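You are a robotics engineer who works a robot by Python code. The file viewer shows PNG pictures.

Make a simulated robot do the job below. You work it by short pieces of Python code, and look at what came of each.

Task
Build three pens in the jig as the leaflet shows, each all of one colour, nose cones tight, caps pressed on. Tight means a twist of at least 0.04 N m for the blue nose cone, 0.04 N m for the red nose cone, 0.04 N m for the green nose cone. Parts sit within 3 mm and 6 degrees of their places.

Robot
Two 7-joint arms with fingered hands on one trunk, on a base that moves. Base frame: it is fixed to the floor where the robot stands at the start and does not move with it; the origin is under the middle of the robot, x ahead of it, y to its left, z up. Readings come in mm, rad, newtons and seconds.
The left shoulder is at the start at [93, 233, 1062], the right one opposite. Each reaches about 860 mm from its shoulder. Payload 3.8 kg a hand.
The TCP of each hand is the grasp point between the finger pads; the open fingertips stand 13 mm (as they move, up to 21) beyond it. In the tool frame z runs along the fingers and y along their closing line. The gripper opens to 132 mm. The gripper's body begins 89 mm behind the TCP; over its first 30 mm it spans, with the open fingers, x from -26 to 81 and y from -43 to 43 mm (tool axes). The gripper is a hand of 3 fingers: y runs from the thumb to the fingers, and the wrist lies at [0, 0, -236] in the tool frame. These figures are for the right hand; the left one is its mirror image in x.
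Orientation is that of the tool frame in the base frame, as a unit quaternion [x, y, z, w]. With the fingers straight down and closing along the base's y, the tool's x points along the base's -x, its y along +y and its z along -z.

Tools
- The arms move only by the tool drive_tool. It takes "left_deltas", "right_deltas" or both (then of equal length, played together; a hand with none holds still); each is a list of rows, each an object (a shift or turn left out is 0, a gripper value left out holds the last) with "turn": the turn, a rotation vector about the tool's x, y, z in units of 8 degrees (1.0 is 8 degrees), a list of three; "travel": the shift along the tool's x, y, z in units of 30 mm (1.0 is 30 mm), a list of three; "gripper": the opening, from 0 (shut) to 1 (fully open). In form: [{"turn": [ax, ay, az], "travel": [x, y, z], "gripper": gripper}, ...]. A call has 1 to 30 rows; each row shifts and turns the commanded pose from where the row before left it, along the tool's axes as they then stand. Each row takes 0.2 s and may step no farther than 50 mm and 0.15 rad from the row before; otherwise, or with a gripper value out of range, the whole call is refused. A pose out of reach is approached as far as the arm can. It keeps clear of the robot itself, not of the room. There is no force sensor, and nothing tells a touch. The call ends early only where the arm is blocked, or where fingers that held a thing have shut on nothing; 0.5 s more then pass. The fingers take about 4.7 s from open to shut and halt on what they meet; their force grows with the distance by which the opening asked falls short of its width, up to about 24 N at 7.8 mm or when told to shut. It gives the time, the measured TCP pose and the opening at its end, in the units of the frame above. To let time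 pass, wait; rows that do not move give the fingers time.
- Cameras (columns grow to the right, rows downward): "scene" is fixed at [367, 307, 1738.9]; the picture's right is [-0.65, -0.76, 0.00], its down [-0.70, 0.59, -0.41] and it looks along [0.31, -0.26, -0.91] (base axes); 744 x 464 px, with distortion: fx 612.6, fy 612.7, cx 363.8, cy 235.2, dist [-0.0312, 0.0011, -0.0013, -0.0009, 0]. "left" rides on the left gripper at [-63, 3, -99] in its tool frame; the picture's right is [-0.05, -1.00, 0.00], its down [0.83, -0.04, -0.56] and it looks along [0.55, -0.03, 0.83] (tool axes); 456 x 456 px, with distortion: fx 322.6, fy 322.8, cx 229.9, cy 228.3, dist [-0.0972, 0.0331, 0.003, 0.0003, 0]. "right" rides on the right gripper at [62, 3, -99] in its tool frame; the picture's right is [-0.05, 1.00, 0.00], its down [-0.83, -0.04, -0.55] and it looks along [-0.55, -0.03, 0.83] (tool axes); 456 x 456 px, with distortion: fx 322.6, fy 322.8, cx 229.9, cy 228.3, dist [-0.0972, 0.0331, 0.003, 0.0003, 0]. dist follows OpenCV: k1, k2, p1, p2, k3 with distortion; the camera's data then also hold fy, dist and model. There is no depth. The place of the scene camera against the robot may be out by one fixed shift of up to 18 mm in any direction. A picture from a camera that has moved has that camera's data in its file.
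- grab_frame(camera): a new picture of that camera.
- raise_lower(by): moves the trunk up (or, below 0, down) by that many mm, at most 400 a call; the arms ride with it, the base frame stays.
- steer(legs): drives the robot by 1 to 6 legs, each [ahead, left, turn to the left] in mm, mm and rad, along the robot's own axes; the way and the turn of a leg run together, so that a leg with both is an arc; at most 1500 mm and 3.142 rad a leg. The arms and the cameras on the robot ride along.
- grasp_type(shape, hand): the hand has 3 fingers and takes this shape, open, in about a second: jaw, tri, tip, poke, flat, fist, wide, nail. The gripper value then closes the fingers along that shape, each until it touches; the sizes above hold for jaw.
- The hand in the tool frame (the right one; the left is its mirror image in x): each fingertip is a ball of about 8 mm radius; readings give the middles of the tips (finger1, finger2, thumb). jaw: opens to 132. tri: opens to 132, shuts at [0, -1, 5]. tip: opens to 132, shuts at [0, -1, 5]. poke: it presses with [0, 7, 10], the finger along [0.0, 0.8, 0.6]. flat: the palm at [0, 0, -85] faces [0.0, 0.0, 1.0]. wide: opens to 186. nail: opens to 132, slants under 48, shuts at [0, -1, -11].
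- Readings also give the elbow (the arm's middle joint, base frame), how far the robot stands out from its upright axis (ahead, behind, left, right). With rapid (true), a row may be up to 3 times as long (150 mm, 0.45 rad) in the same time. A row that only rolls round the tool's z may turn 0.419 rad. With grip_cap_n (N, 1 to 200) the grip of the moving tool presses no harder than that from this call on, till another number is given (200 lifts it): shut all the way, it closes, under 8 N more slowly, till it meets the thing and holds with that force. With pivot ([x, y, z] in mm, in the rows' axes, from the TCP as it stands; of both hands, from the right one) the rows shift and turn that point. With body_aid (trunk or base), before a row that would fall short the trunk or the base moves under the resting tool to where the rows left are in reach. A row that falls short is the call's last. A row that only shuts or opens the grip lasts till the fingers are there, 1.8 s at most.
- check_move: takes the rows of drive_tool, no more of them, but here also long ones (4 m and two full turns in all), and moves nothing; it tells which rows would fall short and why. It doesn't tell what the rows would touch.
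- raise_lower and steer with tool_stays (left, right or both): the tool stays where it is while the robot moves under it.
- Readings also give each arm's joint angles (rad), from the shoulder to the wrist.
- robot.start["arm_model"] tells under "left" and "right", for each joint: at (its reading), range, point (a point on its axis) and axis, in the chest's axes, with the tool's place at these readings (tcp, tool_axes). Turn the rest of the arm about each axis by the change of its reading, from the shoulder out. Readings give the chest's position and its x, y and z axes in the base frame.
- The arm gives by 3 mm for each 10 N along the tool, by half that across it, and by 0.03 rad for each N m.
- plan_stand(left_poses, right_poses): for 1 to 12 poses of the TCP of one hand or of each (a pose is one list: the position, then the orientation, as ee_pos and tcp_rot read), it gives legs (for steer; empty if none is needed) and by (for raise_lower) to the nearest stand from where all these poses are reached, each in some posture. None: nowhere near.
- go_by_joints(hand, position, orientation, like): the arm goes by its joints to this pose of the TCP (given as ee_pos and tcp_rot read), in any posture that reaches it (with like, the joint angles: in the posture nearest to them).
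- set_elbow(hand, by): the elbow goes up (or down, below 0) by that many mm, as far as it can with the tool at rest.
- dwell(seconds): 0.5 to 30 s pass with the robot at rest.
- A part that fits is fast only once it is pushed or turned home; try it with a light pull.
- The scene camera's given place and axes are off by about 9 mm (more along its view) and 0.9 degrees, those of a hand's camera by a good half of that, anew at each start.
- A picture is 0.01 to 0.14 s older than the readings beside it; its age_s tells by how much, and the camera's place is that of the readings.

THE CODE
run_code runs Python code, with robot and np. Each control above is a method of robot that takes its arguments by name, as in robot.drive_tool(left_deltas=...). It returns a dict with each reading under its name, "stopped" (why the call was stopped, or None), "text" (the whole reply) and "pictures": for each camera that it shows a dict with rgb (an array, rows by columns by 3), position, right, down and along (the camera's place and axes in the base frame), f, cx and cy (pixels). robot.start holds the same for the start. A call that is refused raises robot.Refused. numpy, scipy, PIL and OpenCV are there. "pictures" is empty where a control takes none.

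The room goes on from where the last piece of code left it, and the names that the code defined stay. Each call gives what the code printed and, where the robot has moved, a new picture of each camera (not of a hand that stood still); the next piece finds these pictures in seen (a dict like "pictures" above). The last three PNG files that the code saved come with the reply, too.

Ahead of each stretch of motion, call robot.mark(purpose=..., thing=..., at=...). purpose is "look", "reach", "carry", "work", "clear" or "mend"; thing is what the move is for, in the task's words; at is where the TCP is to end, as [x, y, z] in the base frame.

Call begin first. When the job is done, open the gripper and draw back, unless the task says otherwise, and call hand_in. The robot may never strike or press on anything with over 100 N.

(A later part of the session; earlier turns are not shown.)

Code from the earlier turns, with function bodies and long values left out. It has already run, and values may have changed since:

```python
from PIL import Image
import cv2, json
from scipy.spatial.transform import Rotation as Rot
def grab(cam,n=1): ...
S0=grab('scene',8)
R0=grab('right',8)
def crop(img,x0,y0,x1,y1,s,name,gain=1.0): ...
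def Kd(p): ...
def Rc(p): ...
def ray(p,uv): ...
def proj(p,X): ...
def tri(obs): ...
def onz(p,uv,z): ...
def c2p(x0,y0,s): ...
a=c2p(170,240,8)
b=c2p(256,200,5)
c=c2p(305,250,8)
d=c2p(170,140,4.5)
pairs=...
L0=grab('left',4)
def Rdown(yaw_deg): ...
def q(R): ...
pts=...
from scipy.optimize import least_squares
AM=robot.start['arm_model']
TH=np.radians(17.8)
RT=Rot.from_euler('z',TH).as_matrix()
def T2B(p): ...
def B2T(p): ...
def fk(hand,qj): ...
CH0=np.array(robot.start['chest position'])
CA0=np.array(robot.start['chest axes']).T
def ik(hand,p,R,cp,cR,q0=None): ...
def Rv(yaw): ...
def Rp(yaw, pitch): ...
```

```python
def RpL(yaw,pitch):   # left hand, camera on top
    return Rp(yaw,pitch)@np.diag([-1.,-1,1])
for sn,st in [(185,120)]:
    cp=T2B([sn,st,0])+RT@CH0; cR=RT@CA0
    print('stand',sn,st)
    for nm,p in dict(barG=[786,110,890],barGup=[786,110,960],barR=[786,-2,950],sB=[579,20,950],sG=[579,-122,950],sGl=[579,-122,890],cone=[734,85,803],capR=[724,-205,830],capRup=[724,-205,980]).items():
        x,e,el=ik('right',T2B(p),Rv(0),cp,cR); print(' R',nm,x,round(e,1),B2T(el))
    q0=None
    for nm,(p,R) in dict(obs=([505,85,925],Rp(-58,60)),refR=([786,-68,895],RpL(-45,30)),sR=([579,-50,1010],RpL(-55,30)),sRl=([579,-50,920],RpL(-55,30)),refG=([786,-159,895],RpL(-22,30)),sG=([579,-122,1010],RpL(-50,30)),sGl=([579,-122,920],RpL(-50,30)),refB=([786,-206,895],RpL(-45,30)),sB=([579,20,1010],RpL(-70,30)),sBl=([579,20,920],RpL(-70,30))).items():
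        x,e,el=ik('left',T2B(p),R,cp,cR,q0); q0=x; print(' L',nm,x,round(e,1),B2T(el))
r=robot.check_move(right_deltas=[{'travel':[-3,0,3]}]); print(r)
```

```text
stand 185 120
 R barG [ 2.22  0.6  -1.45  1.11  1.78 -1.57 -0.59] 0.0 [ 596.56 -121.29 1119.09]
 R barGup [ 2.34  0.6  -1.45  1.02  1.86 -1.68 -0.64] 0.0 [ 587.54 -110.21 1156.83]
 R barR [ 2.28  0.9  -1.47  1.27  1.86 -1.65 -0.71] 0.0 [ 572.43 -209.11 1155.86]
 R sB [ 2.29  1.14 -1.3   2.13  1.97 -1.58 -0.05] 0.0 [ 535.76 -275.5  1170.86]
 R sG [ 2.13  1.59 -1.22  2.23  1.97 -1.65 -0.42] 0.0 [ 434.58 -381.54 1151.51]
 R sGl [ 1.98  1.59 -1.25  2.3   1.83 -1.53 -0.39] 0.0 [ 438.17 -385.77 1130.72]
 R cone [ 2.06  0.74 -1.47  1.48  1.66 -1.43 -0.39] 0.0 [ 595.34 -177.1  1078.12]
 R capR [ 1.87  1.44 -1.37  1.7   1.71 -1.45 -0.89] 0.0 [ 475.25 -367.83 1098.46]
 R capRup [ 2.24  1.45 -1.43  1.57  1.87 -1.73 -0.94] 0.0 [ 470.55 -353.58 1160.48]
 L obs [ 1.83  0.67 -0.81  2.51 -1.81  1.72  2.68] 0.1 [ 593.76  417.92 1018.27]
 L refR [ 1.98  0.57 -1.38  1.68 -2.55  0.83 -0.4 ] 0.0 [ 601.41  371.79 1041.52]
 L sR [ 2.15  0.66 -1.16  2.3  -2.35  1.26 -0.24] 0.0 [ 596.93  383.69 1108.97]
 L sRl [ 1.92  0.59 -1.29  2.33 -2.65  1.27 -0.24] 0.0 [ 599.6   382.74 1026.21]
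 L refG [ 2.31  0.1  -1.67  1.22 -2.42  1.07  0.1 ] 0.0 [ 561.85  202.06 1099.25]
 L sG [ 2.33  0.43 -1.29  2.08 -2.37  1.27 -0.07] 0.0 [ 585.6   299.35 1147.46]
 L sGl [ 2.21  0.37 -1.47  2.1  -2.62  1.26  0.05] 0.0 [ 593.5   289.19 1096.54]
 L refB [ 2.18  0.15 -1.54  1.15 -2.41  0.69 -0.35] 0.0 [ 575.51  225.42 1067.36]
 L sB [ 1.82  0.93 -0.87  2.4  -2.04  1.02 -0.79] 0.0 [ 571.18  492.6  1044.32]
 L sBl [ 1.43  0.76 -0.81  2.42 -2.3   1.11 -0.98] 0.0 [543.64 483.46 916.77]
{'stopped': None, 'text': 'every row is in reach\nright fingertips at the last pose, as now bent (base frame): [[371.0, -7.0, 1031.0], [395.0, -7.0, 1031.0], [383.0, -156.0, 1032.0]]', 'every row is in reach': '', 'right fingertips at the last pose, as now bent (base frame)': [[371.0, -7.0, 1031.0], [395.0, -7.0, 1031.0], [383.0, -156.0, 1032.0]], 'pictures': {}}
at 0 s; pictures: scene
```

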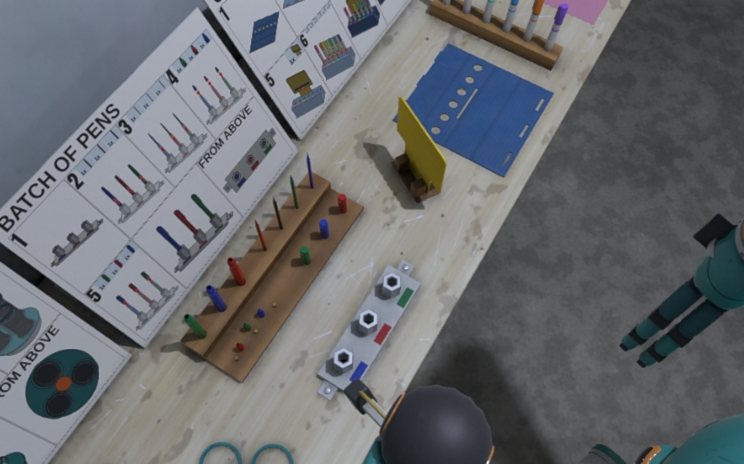

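```python
goal=T2B([180,120,0])[:2]-np.array([1.2,1.8]); th=TH
V=np.array([[np.sin(th),-(1-np.cos(th))],[1-np.cos(th),np.sin(th)]])/th
al=np.linalg.solve(V,goal); print(al)
robot.mark(purpose='reach',thing='pen barrels in the rack',at=[float(x) for x in T2B([472,39,1125])])
r=robot.steer(legs=[[float(al[0]),float(al[1]),float(th)]]); print(r['text'])
ST=r
```

```text
[158.44 145.39]
clock: 2.3
left_ee_pos: [410.4, 511.9, 1078.2]
left_tcp_rot: [-0.155, 0.988, 0.0, 0.0]
left_gripper_width: 131.9
left_shape: jaw
left_fingertips: [[-12.8, 73.7, 4.8], [12.1, 73.8, 4.5], [0.3, -75.0, 3.8]]
left_joint angles: [2.217, 1.503, -0.876, 2.049, -0.93, 2.011, -0.305]
left_elbow: [237.2, 710.9, 1171.9]
right_ee_pos: [438.3, 181.3, 1124.3]
right_tcp_rot: [-0.155, 0.988, 0.0, 0.0]
right_gripper_width: 132.1
right_shape: jaw
right_fingertips: [[12.3, 73.8, 5.5], [-12.5, 73.7, 4.6], [-0.2, -75.2, 4.3]]
right_joint angles: [2.428, 0.932, -0.761, 1.986, 2.346, -2.011, 0.34]
right_elbow: [579.8, -40.0, 1217.5]
trunk travel left (down, up): [-353.0, 129.0]
robot x, y, heading: [133.3, 167.2, 0.311]
stands out: [455.0, 280.0, 555.0, 404.0]
chest position: [179.1, 183.5, 1052.9]
chest axes: [[0.8339, 0.2678, -0.4825], [-0.3059, 0.9521, -0.0003], [0.4593, 0.1479, 0.8759]]
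at 2 s; pictures: scene, right, left
```

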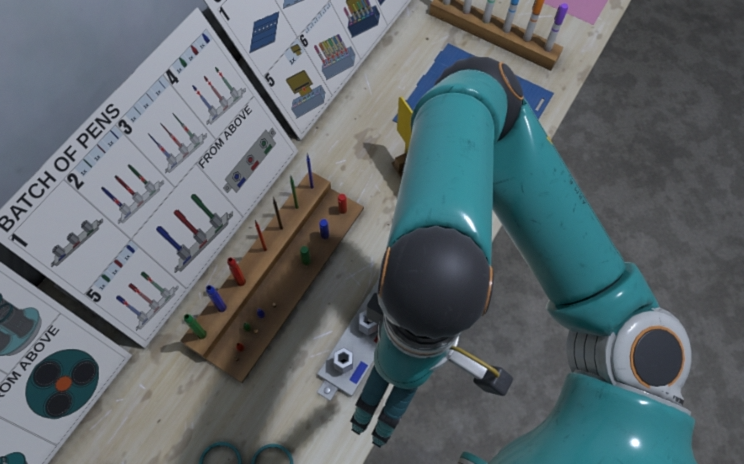

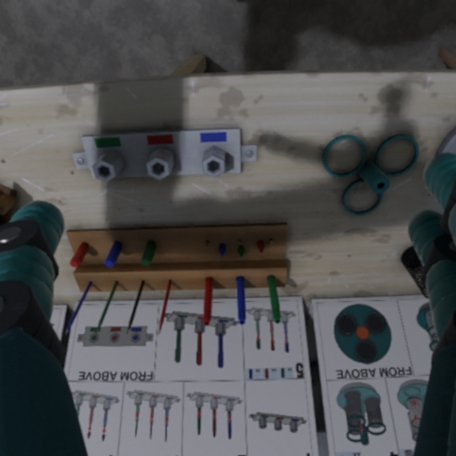

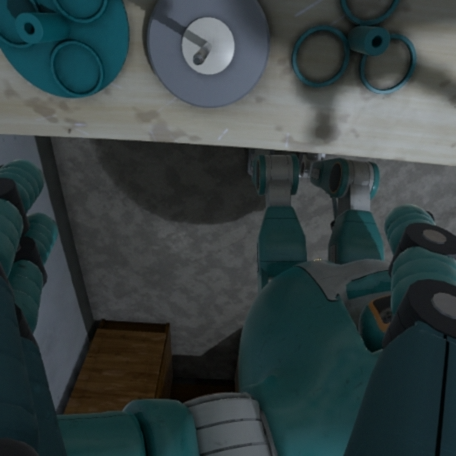

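```python
R1=grab('right',8); L1=grab('left',8); S1=grab('scene',6)
R0['st']=robot.start; L0['st']=robot.start; R1['st']=ST; L1['st']=ST
crop(L1['rgb'],0,0,456,170,3.4,'a.png',1.6)
Image.fromarray(np.clip(R1['rgb'][200:456,50:320][::-1,::-1]*1.6,0,255).astype(np.uint8)).resize((1350,1280),Image.LANCZOS).save('b.png')
crop(R1['rgb'],280,70,456,456,3.4,'c.png',1.6)
for nm,uv in dict(disc=(207,45),ring1=(321,56),ring2=(387,62),teal=(60,30)).items(): print(nm,B2T(onz(L1,uv,785)))
for z in (820,850,900,950): print(z,B2T(onz(L1,(202,58),z)),B2T(onz(L1,(208,46),z)))
print(B2T(L1['position']),proj(L1,L1['position']-[0,0,300]))
```

```text
disc [587.59 387.75 785.  ]
ring1 [584.36 261.49 785.  ]
ring2 [584.52 185.22 785.  ]
teal [597.7  547.48 785.  ]
820 [577.42 390.42 820.  ] [588.81 384.63 820.  ]
850 [580.24 388.21 850.  ] [590.67 382.9  850.  ]
900 [584.94 384.52 900.  ] [593.78 380.02 900.  ]
950 [589.63 380.84 950.  ] [596.88 377.15 950.  ]
[ 611.03  364.04 1177.9 ] [229.94  22.12]
at 2 s; pictures: a.png, b.png, c.png
```

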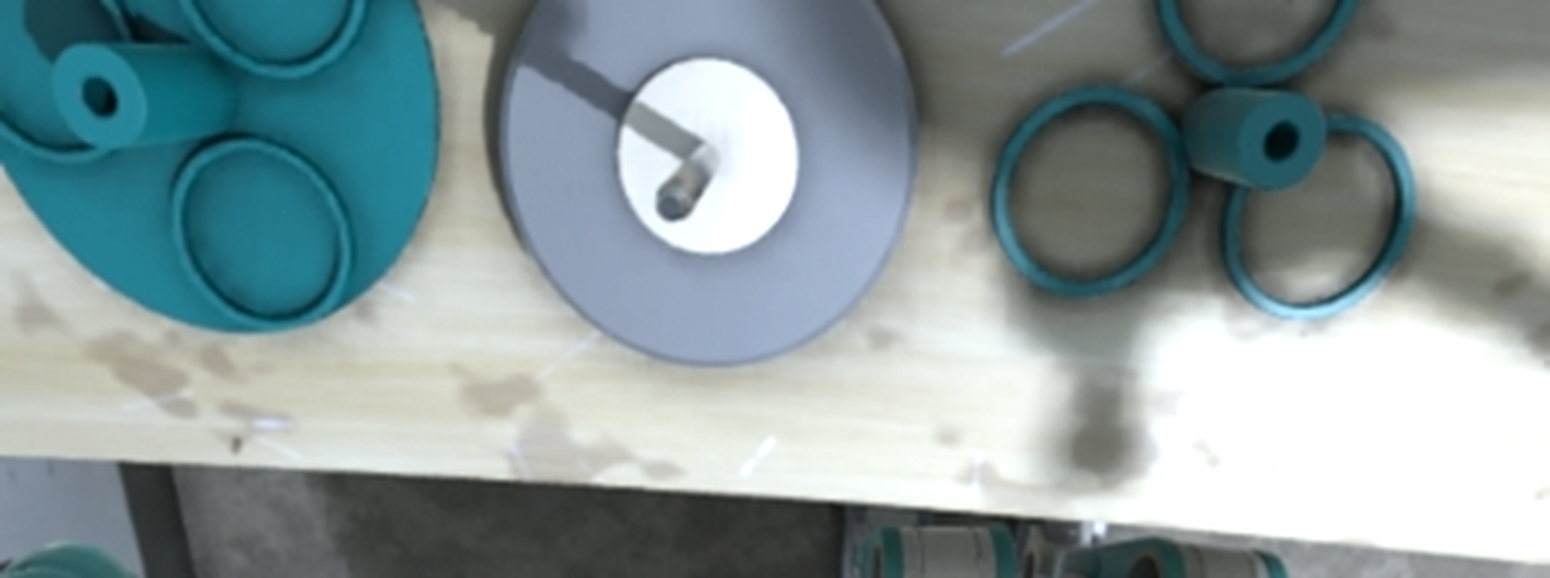

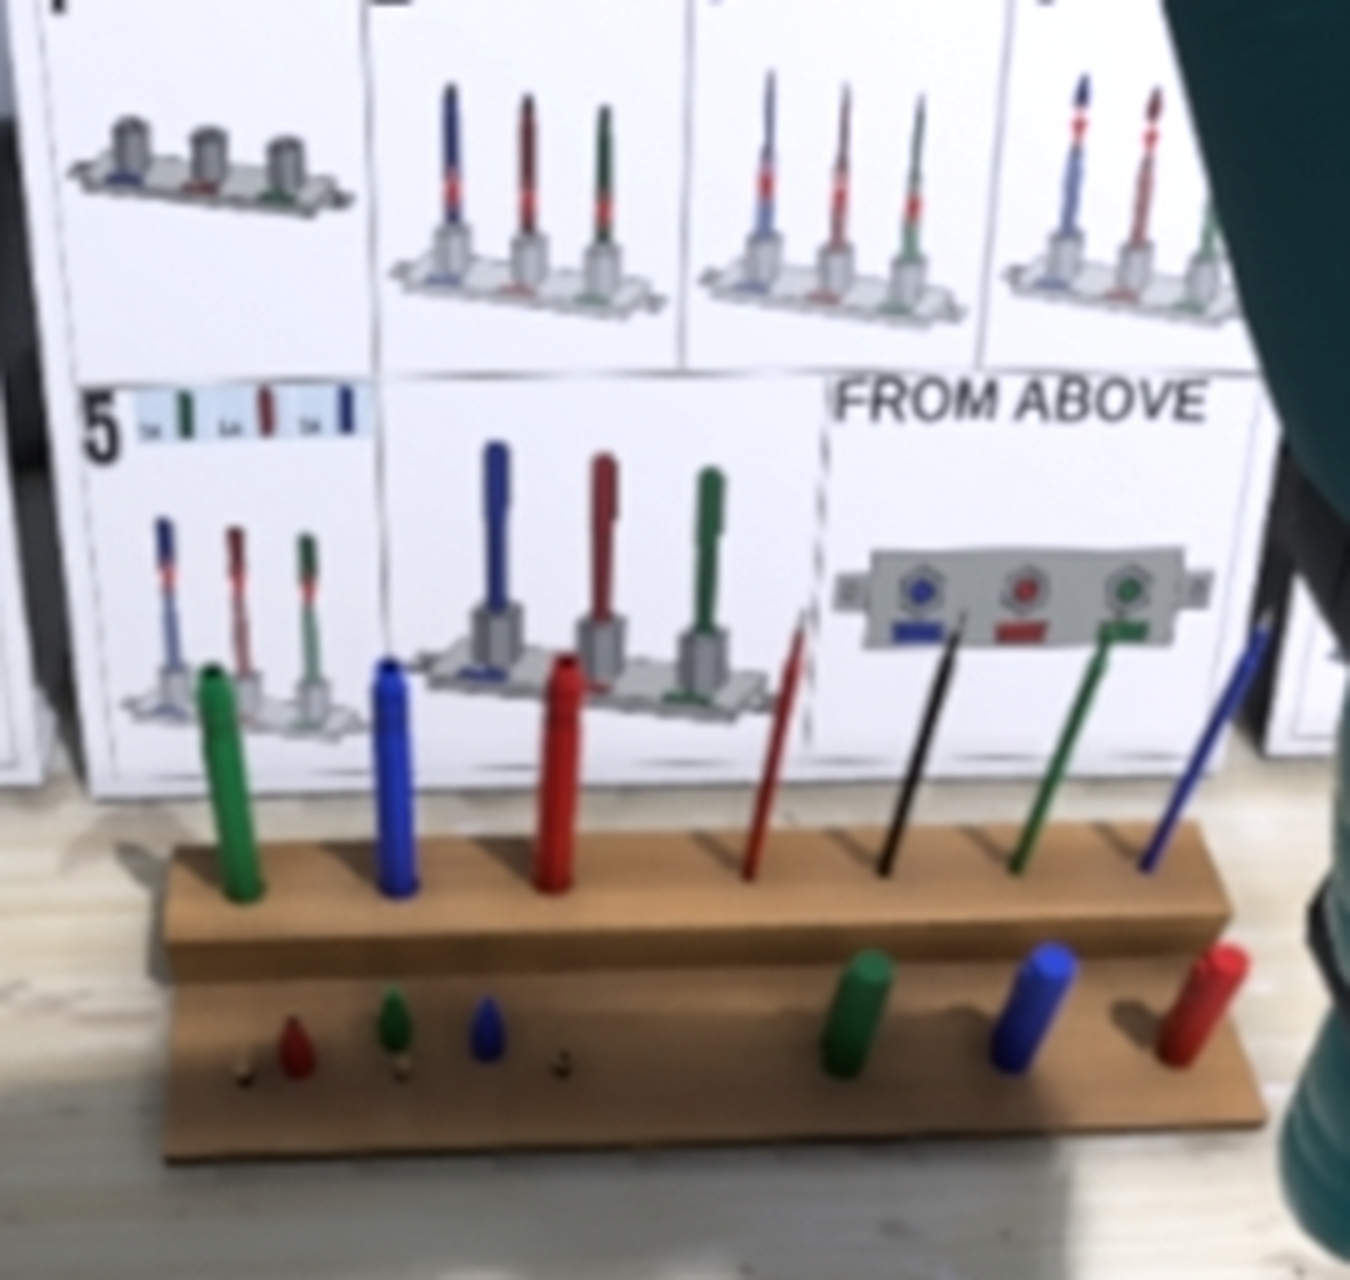

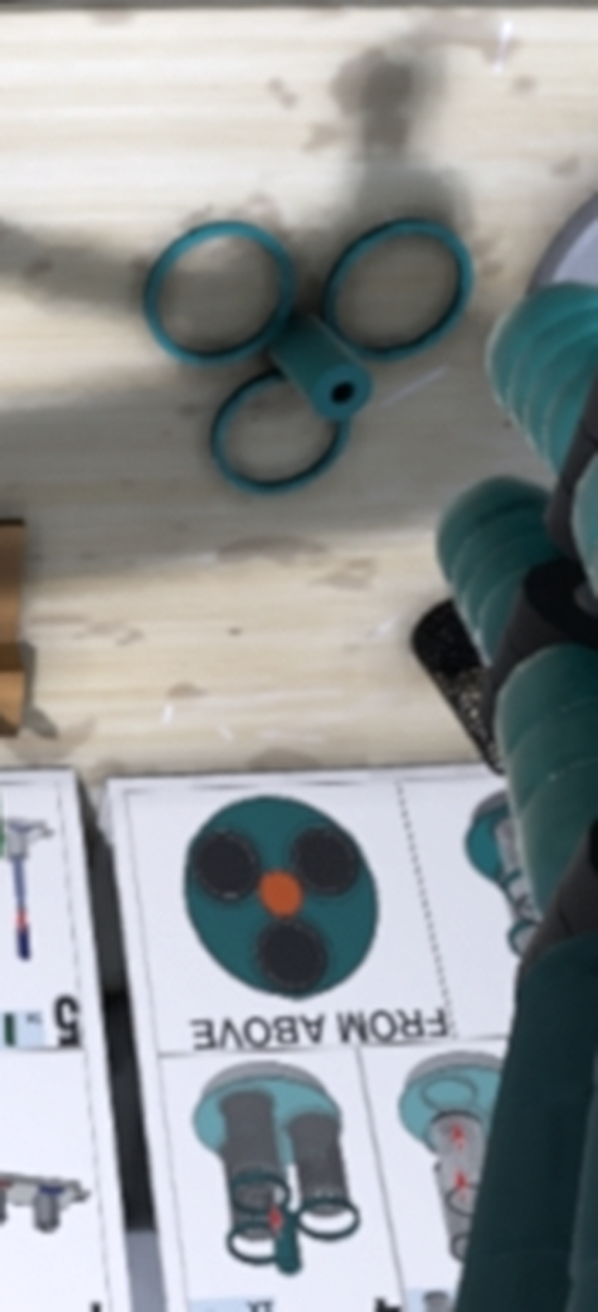

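```python
from scipy.spatial.transform import Slerp
from scipy.interpolate import PchipInterpolator
def pose(hand,st=None):
    st=st or ST
    return np.array(st[hand+'_ee_pos'],float),Rot.from_quat(st[hand+'_tcp_rot']).as_matrix()
def mkrows(poses,grips=None):
    rows=[]
    for i in range(1,len(poses)):
        (p0,A),(p1,B)=poses[i-1],poses[i]
        row={'travel':[float(x) for x in A.T@(p1-p0)/30],'turn':[float(x) for x in Rot.from_matrix(A.T@B).as_rotvec()/np.radians(8)]}
        if grips is not None and grips[i-1] is not None: row['gripper']=float(grips[i-1])
        rows.append(row)
    return rows
def path(hand,wps,n=None,vmax=40,wmax=0.125,start=None):
    """wps: list of (table-frame position, R or None); smooth, eased path"""
    p,R=start or pose(hand); Ps=[B2T(p)];Rs=[R]
    for w,Rw in wps: Ps.append(np.array(w,float)); Rs.append(Rs[-1] if Rw is None else Rw)
    s=[0]
    for i in range(1,len(Ps)):
        s.append(s[-1]+max(np.linalg.norm(Ps[i]-Ps[i-1])/vmax,Rot.from_matrix(Rs[i-1].T@Rs[i]).magnitude()/wmax,1e-3))
    if n is None: n=min(30,int(np.ceil(s[-1]*1.3))+1)
    w=np.minimum(1,np.minimum(np.arange(n)+1,n-np.arange(n))/3.); u=np.r_[0,np.cumsum(w)]/w.sum()*s[-1]; u=np.clip(u,0,s[-1])
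    f=PchipInterpolator(s,np.array(Ps)); sl=Slerp(s,Rot.from_matrix(np.array(Rs)))
    return [(T2B(f(x)),sl(x).as_matrix()) for x in u]
def show(r=None):
    r=r or ST
    print('t',r['clock'],'stopped',r['stopped'])
    for h in ('left','right'):
        p,R=pose(h,r); print(h,'T',B2T(p),'z',(RT.T@R[:,2]).round(4).tolist(),'y',(RT.T@R[:,1]).round(4).tolist(),'w',r[h+'_gripper_width'],r[h+'_fingertips'],'\n    q',r[h+'_joint angles'],'elbow',B2T(r[h+'_elbow']))
def drive(**kw):
    global ST
    r=robot.drive_tool(**kw); ST=r
    extra=[l for l in r['text'].split('\n') if l.split(':')[0] not in robot.start]
    if extra: print('NOTE',extra)
    return r
def go(hand,wps,grip=None,n=None,vmax=40,**kw):
    ps=path(hand,wps,n,vmax); rows=mkrows(ps,None if grip is None else [grip/132]*(len(ps)-1))
    return drive(**{hand+'_deltas':rows},**kw)
def mark(purpose,thing,pT): robot.mark(purpose=purpose,thing=thing,at=[float(round(x,1)) for x in T2B(pT)])
f=lambda u,v:(319-((u+.5)/5-.5),455-((v+.5)/5-.5))
for nm,o in dict(G=[(S0,a(136,611)),(R1,f(212,673))],B=[(S0,a(313,380)),(R1,f(390,668))],R=[(S0,a(483,157)),(R1,f(567,662))],R2=[(R0,b(838,848)),(R1,f(567,662))]).items():
    X,e=tri(o); print(nm,B2T(X),e)
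print(repr(ST['right_tcp_rot']),repr(ST['right_ee_pos']))
rows=mkrows(path('right',[([780,110,955],Rv(0))])); print(len(rows),robot.check_move(right_deltas=rows)['text'])
ps=path('left',[([545,125,935],RpL(-80,28))]); rows=mkrows(ps); print(len(rows),robot.check_move(left_deltas=rows)['text'])
print([ps[-1][0]+ps[-1][1]@np.array(t) for t in ST['left_fingertips']])
```

```text
G [787.06  97.8  906.75] [6.41, 6.41]
B [786.28  46.2  906.96] [7.06, 7.06]
R [784.8   -5.   908.68] [7.7, 7.7]
R2 [775.65 -10.61 917.31] [1.03, 1.03]
[-0.155, 0.988, 0.0, 0.0] [438.3, 181.3, 1124.3]
13 every row is in reach
right fingertips at the last pose, as now bent (base frame): [[675.0, 410.0, 952.0], [698.0, 417.0, 952.0], [732.0, 272.0, 953.0]]
19 left hand would fall short: row 12, 13, 14, 15, 16 (row 12: joint 4 at its end (1 is at the shoulder); short by 17.0 mm and 0.105 rad; another posture of the arm reaches the last pose; with body_aid the robot looks for a place from which the rows are in reach)
left fingertips at the last pose, as now bent (base frame): [[552.0, 310.0, 943.0], [546.0, 320.0, 922.0], [417.0, 246.0, 933.0]]
[array([550.67, 310.93, 944.05]), array([545.18, 321.55, 922.2 ]), array([415.85, 247.8 , 932.95])]
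at 2 s; pictures: scene
```

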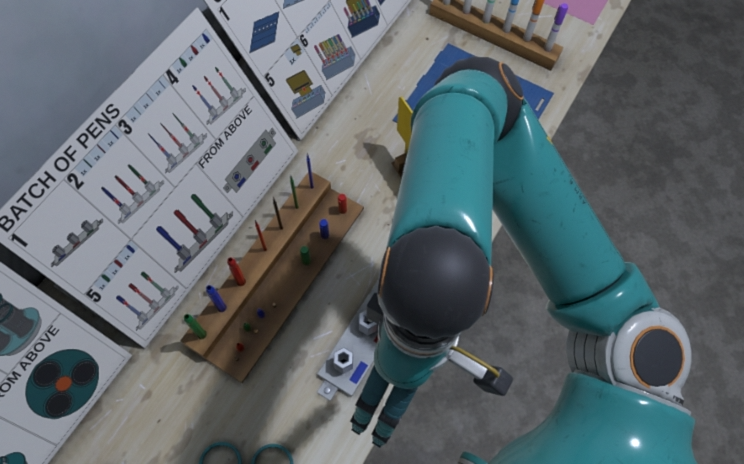

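```python
mark('reach','green barrel',[772,94,965])
r=go('right',[([772,94,965],Rv(0))],grip=40,n=16); show()
def snap(cam,n=6):
    p=grab(cam,n); p['st']=ST; p['cam']=cam; return p
for p_,c_ in ((R0,'right'),(R1,'right'),(L0,'left'),(L1,'left'),(S0,'scene'),(S1,'scene')): p_['cam']=c_
R2=snap('right'); S2=snap('scene',4)
crop(R2['rgb'],0,0,456,456,2.8,'a.png',1.5)
```

```text
NOTE ["right joints allow a turn about the tool's z of: [3.665, -2.269]"]
t 5.8 stopped None
left T [ 547.08  361.78 1078.5 ] z [0.0003, 0.002, -1.0] y [-0.0006, 1.0, 0.002] w 131.9 [[-12.8, 73.7, 4.8], [12.1, 73.8, 4.5], [0.3, -75.0, 3.8]] 
    q [2.217, 1.503, -0.876, 2.049, -0.93, 2.011, -0.305] elbow [ 444.66  603.46 1174.  ]
right T [772.62  92.02 966.  ] z [0.0, 0.0, -1.0] y [-0.0006, 1.0, 0.0] w 39.6 [[12.1, 27.8, 5.1], [-12.9, 28.4, 4.9], [-0.2, -29.4, 4.0]] 
    q [2.286, 0.658, -1.342, 1.11, 1.794, -1.726, -0.597] elbow [ 584.16 -133.15 1152.8 ]
at 6 s; pictures: scene, right, a.png
```

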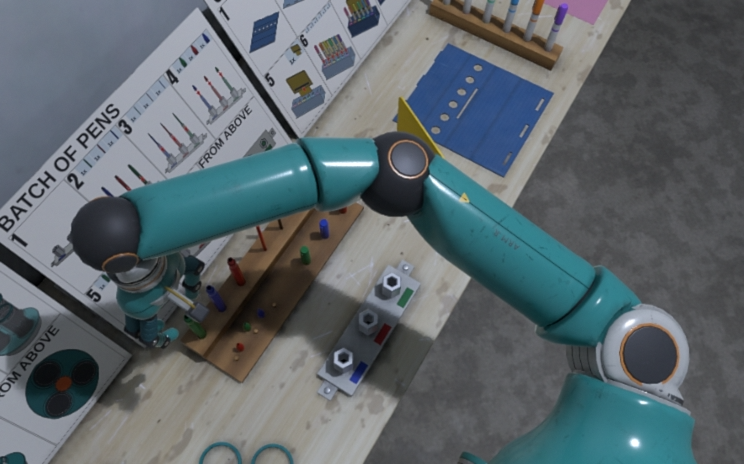

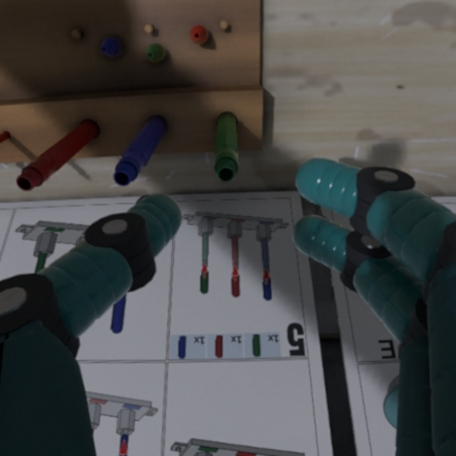

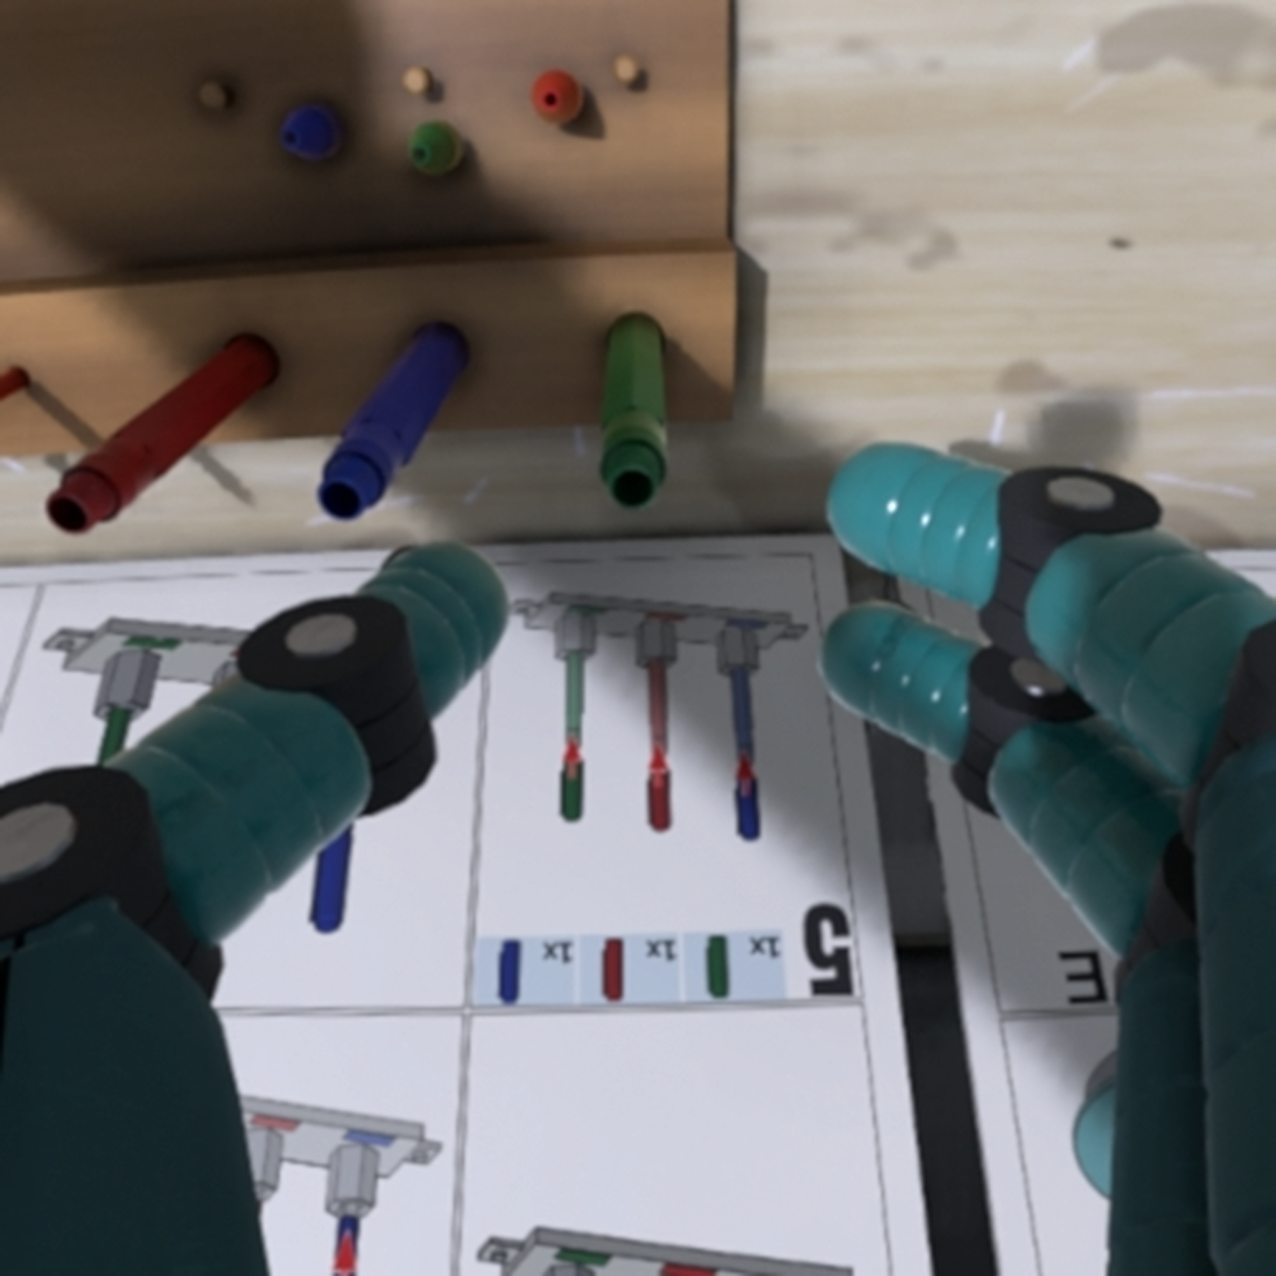

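```python
from PIL import ImageDraw
def camtool(p):
    P_,R_=pose(p['cam'],p['st']); return R_.T@(p['position']-P_), R_.T@Rc(p)
for p_ in (R0,R1,R2,L0,L1): c_,M_=camtool(p_); print(c_,Rot.from_matrix(M_).as_rotvec().round(4).tolist())
def sphere_outline(p,X,r,n=40):
    v=X-p['position'];dd=np.linalg.norm(v);v=v/dd
    e1=np.cross(v,[0.3,0.5,0.8]);e1/=np.linalg.norm(e1);e2=np.cross(v,e1)
    rr=r*dd/np.sqrt(dd*dd-r*r); t=np.linspace(0,2*np.pi,n)
    return proj(p,X+rr*(np.outer(np.cos(t),e1)+np.outer(np.sin(t),e2)))
def view(p,x0,y0,x1,y1,s,name=None,gain=1.5,lines=(),pts=(),gamma=1.0,tick=10):
    x0,y0,x1,y1=[int(round(v)) for v in (x0,y0,x1,y1)]
    a_=np.clip(255*(p['rgb']/255.)**gamma*gain,0,255).astype(np.uint8)
    im=Image.fromarray(a_).crop((x0,y0,x1,y1)).resize((int((x1-x0)*s),int((y1-y0)*s)),Image.BICUBIC)
    dr=ImageDraw.Draw(im); T=lambda uv:((uv[0]-x0+.5)*s-.5,(uv[1]-y0+.5)*s-.5)
    for l in lines: dr.line([T(u) for u in l],fill=(255,255,0),width=1)
    for u in pts:
        x,y=T(u); dr.line([(x-4,y),(x+4,y)],fill=(255,0,255)); dr.line([(x,y-4),(x,y+4)],fill=(255,0,255))
    for x in range(-(-x0//tick)*tick,x1,tick):
        X_=T((x,0))[0]; dr.line([(X_,0),(X_,6)],fill=(255,255,0)); dr.text((X_+2,6),str(x),fill=(255,255,0))
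    for y in range(-(-y0//tick)*tick,y1,tick):
        Y_=T((0,y))[1]; dr.line([(0,Y_),(6,Y_)],fill=(255,255,0)); dr.text((8,Y_-5),str(y),fill=(255,255,0))
    if name: im.save(name)
    return im
def tips(p):
    P_,R_=pose(p['cam'],p['st']); return [P_+R_@np.array(t) for t in p['st'][p['cam']+'_fingertips']]
view(R2,70,130,430,300,4,'a.png',lines=[sphere_outline(R2,X,8) for X in tips(R2)],tick=20)
view(R1,0,110,456,340,3.3,'b.png',lines=[sphere_outline(R1,X,8) for X in tips(R1)],tick=20)
view(R2,0,10,280,200,5.4,'c.png',gain=1.4,gamma=0.7)
```

```text
[ 61.5    4.   -98.42] [-0.4484, -0.4769, 1.5708]
[ 61.77   3.27 -99.5 ] [-0.4537, -0.4766, 1.5722]
[ 60.82   3.91 -98.5 ] [-0.4514, -0.4741, 1.573]
[-62.4    2.2  -99.23] [-0.4507, 0.4768, -1.5727]
[-63.8    2.06 -99.7 ] [-0.4517, 0.4764, -1.5724]
at 6 s; pictures: a.png, b.png, c.png
```

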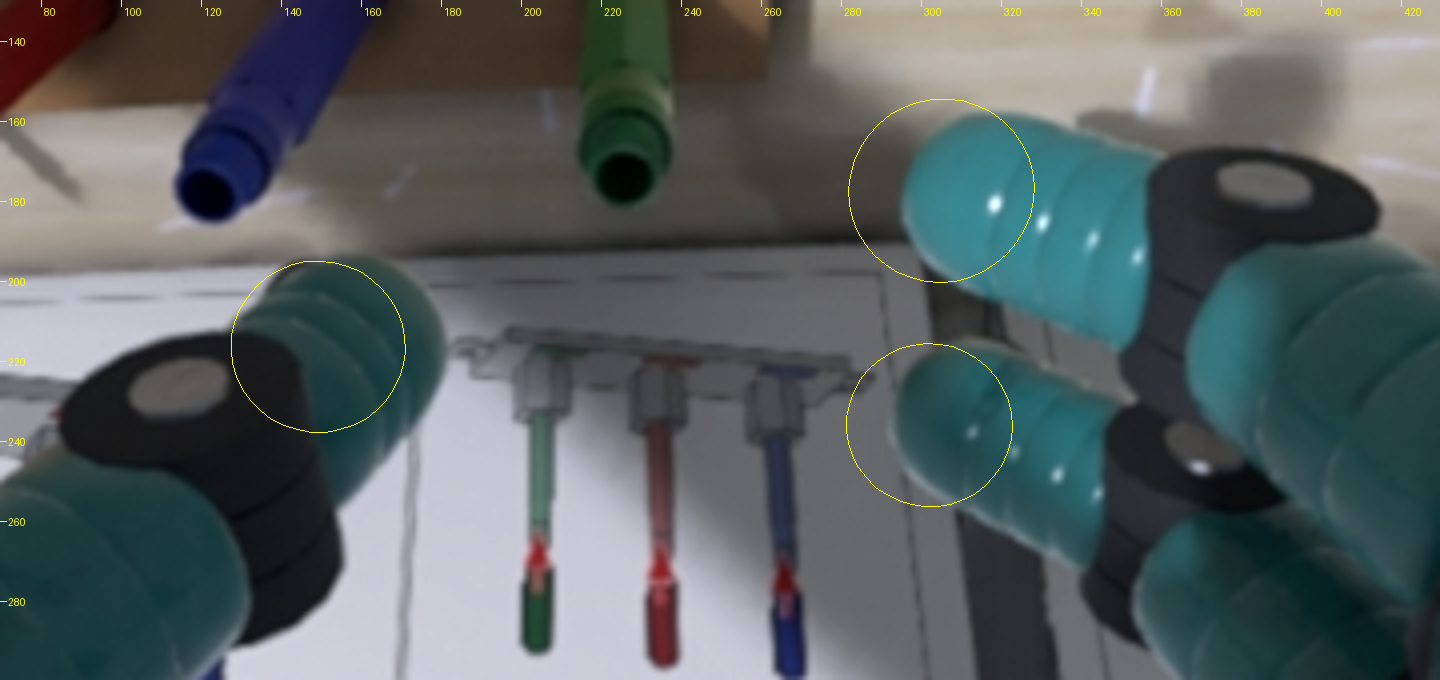

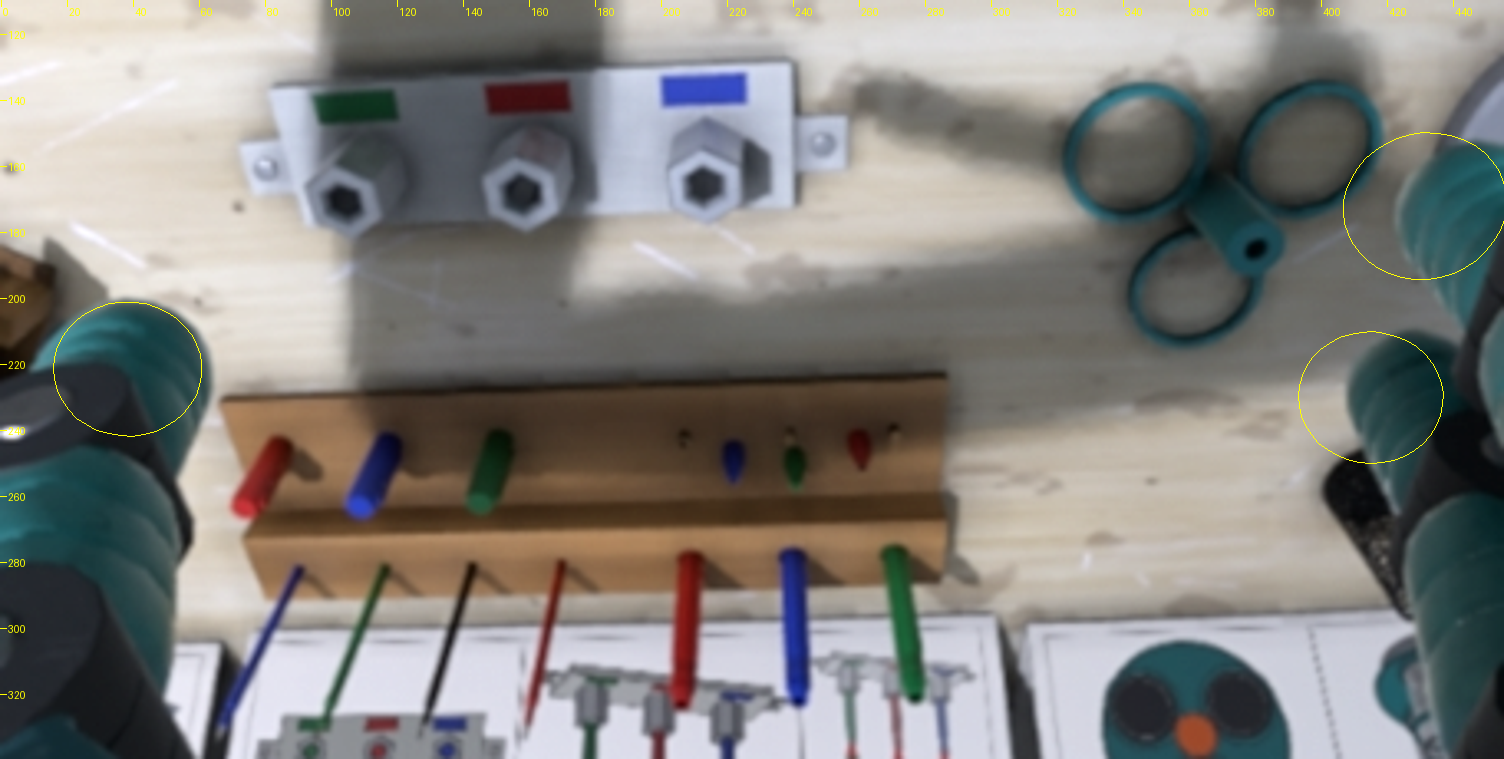

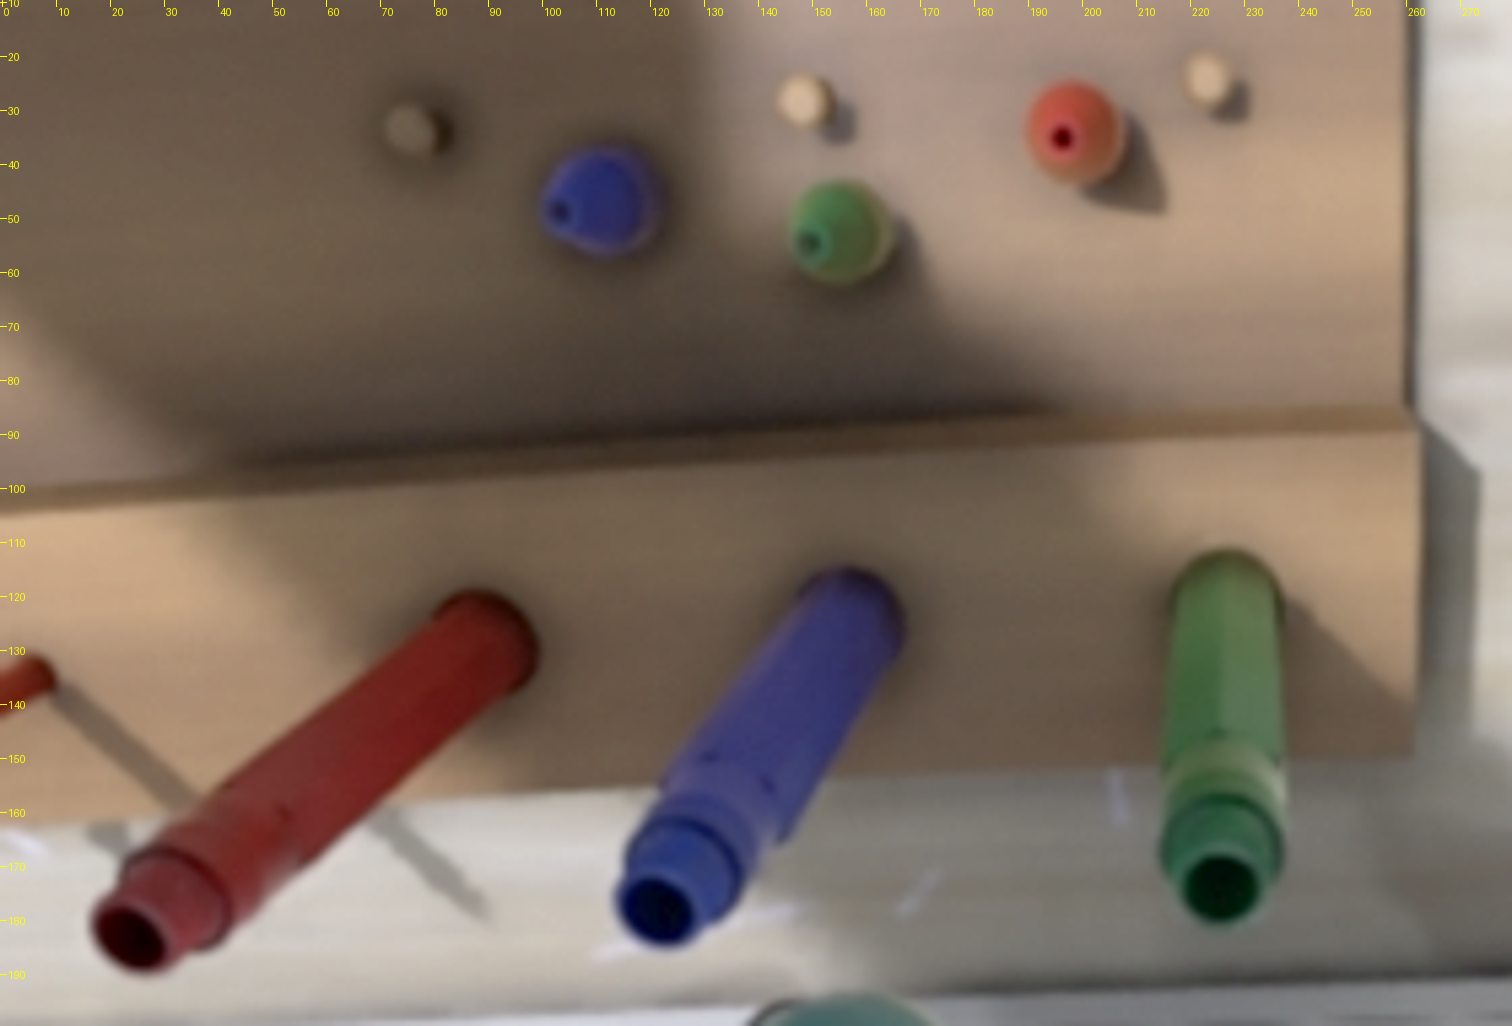

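```python
L2=snap('left',2)
print(L1['position'],L2['position'],[L1[k].tolist() for k in('right','down','along')],[L2[k].tolist() for k in('right','down','along')])
from scipy.ndimage import map_coordinates, gaussian_filter1d, gaussian_filter
def samp(p,uv):
    uv=np.array(uv); im=p['rgb'].astype(float)
    return np.stack([map_coordinates(im[...,k],[uv[...,1],uv[...,0]],order=3,mode='nearest') for k in range(3)],-1)
def edges(p,uv,nrm,w=3.):
    """refine points uv along normals to the strongest colour edge"""
    uv=np.array(uv,float);nrm=np.array(nrm,float); s=np.arange(-w,w+.01,.1)
    v=samp(p,uv[:,None,:]+s[None,:,None]*nrm[:,None,:])
    g=np.linalg.norm(gaussian_filter1d(v,4,axis=1,order=1,mode='nearest'),axis=2)*10
    i=g.argmax(1); ok=(i>3)&(i<len(s)-4)
    return uv+s[i][:,None]*nrm, g.max(1)*ok
def arc(p,c_,r,a0,a1,n=14):
    t=np.radians(np.linspace(a0,a1,n)); nr=np.c_[np.cos(t),np.sin(t)]
    e,g=edges(p,np.array(c_)+r*nr,nr,3.5); return e[g>3]
TIPS=[(R2,0,arc(R2,(318.5,180.5),22.5,140,280)),(R2,1,arc(R2,(313,234.5),20,130,215)),(R2,2,arc(R2,(159.5,214.5),21.3,290,385)),
      (R1,0,arc(R1,(447,176),23.5,165,250)),(R1,1,arc(R1,(429,230),20.5,170,280)),(R1,2,arc(R1,(41,221.5),21.5,270,370))]
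view(R2,70,130,430,300,4,'a.png',pts=np.vstack([t[2] for t in TIPS[:3]]),tick=20)
view(R1,55,120,295,340,6,'b.png',gain=1.3,gamma=0.8)
view(R0,270,210,440,410,7,'c.png',gain=1.2,gamma=0.8)
```

```text
[ 470.5  533.4 1177.9] [ 470.4  533.2 1178.2] [[0.3564, -0.9343, 0.0], [-0.7772, -0.2965, 0.555], [-0.5186, -0.1979, -0.8319]] [[0.3563, -0.9344, -0.0003], [-0.7774, -0.2966, 0.5547], [-0.5184, -0.1974, -0.8321]]
at 6 s; pictures: a.png, b.png, c.png
```

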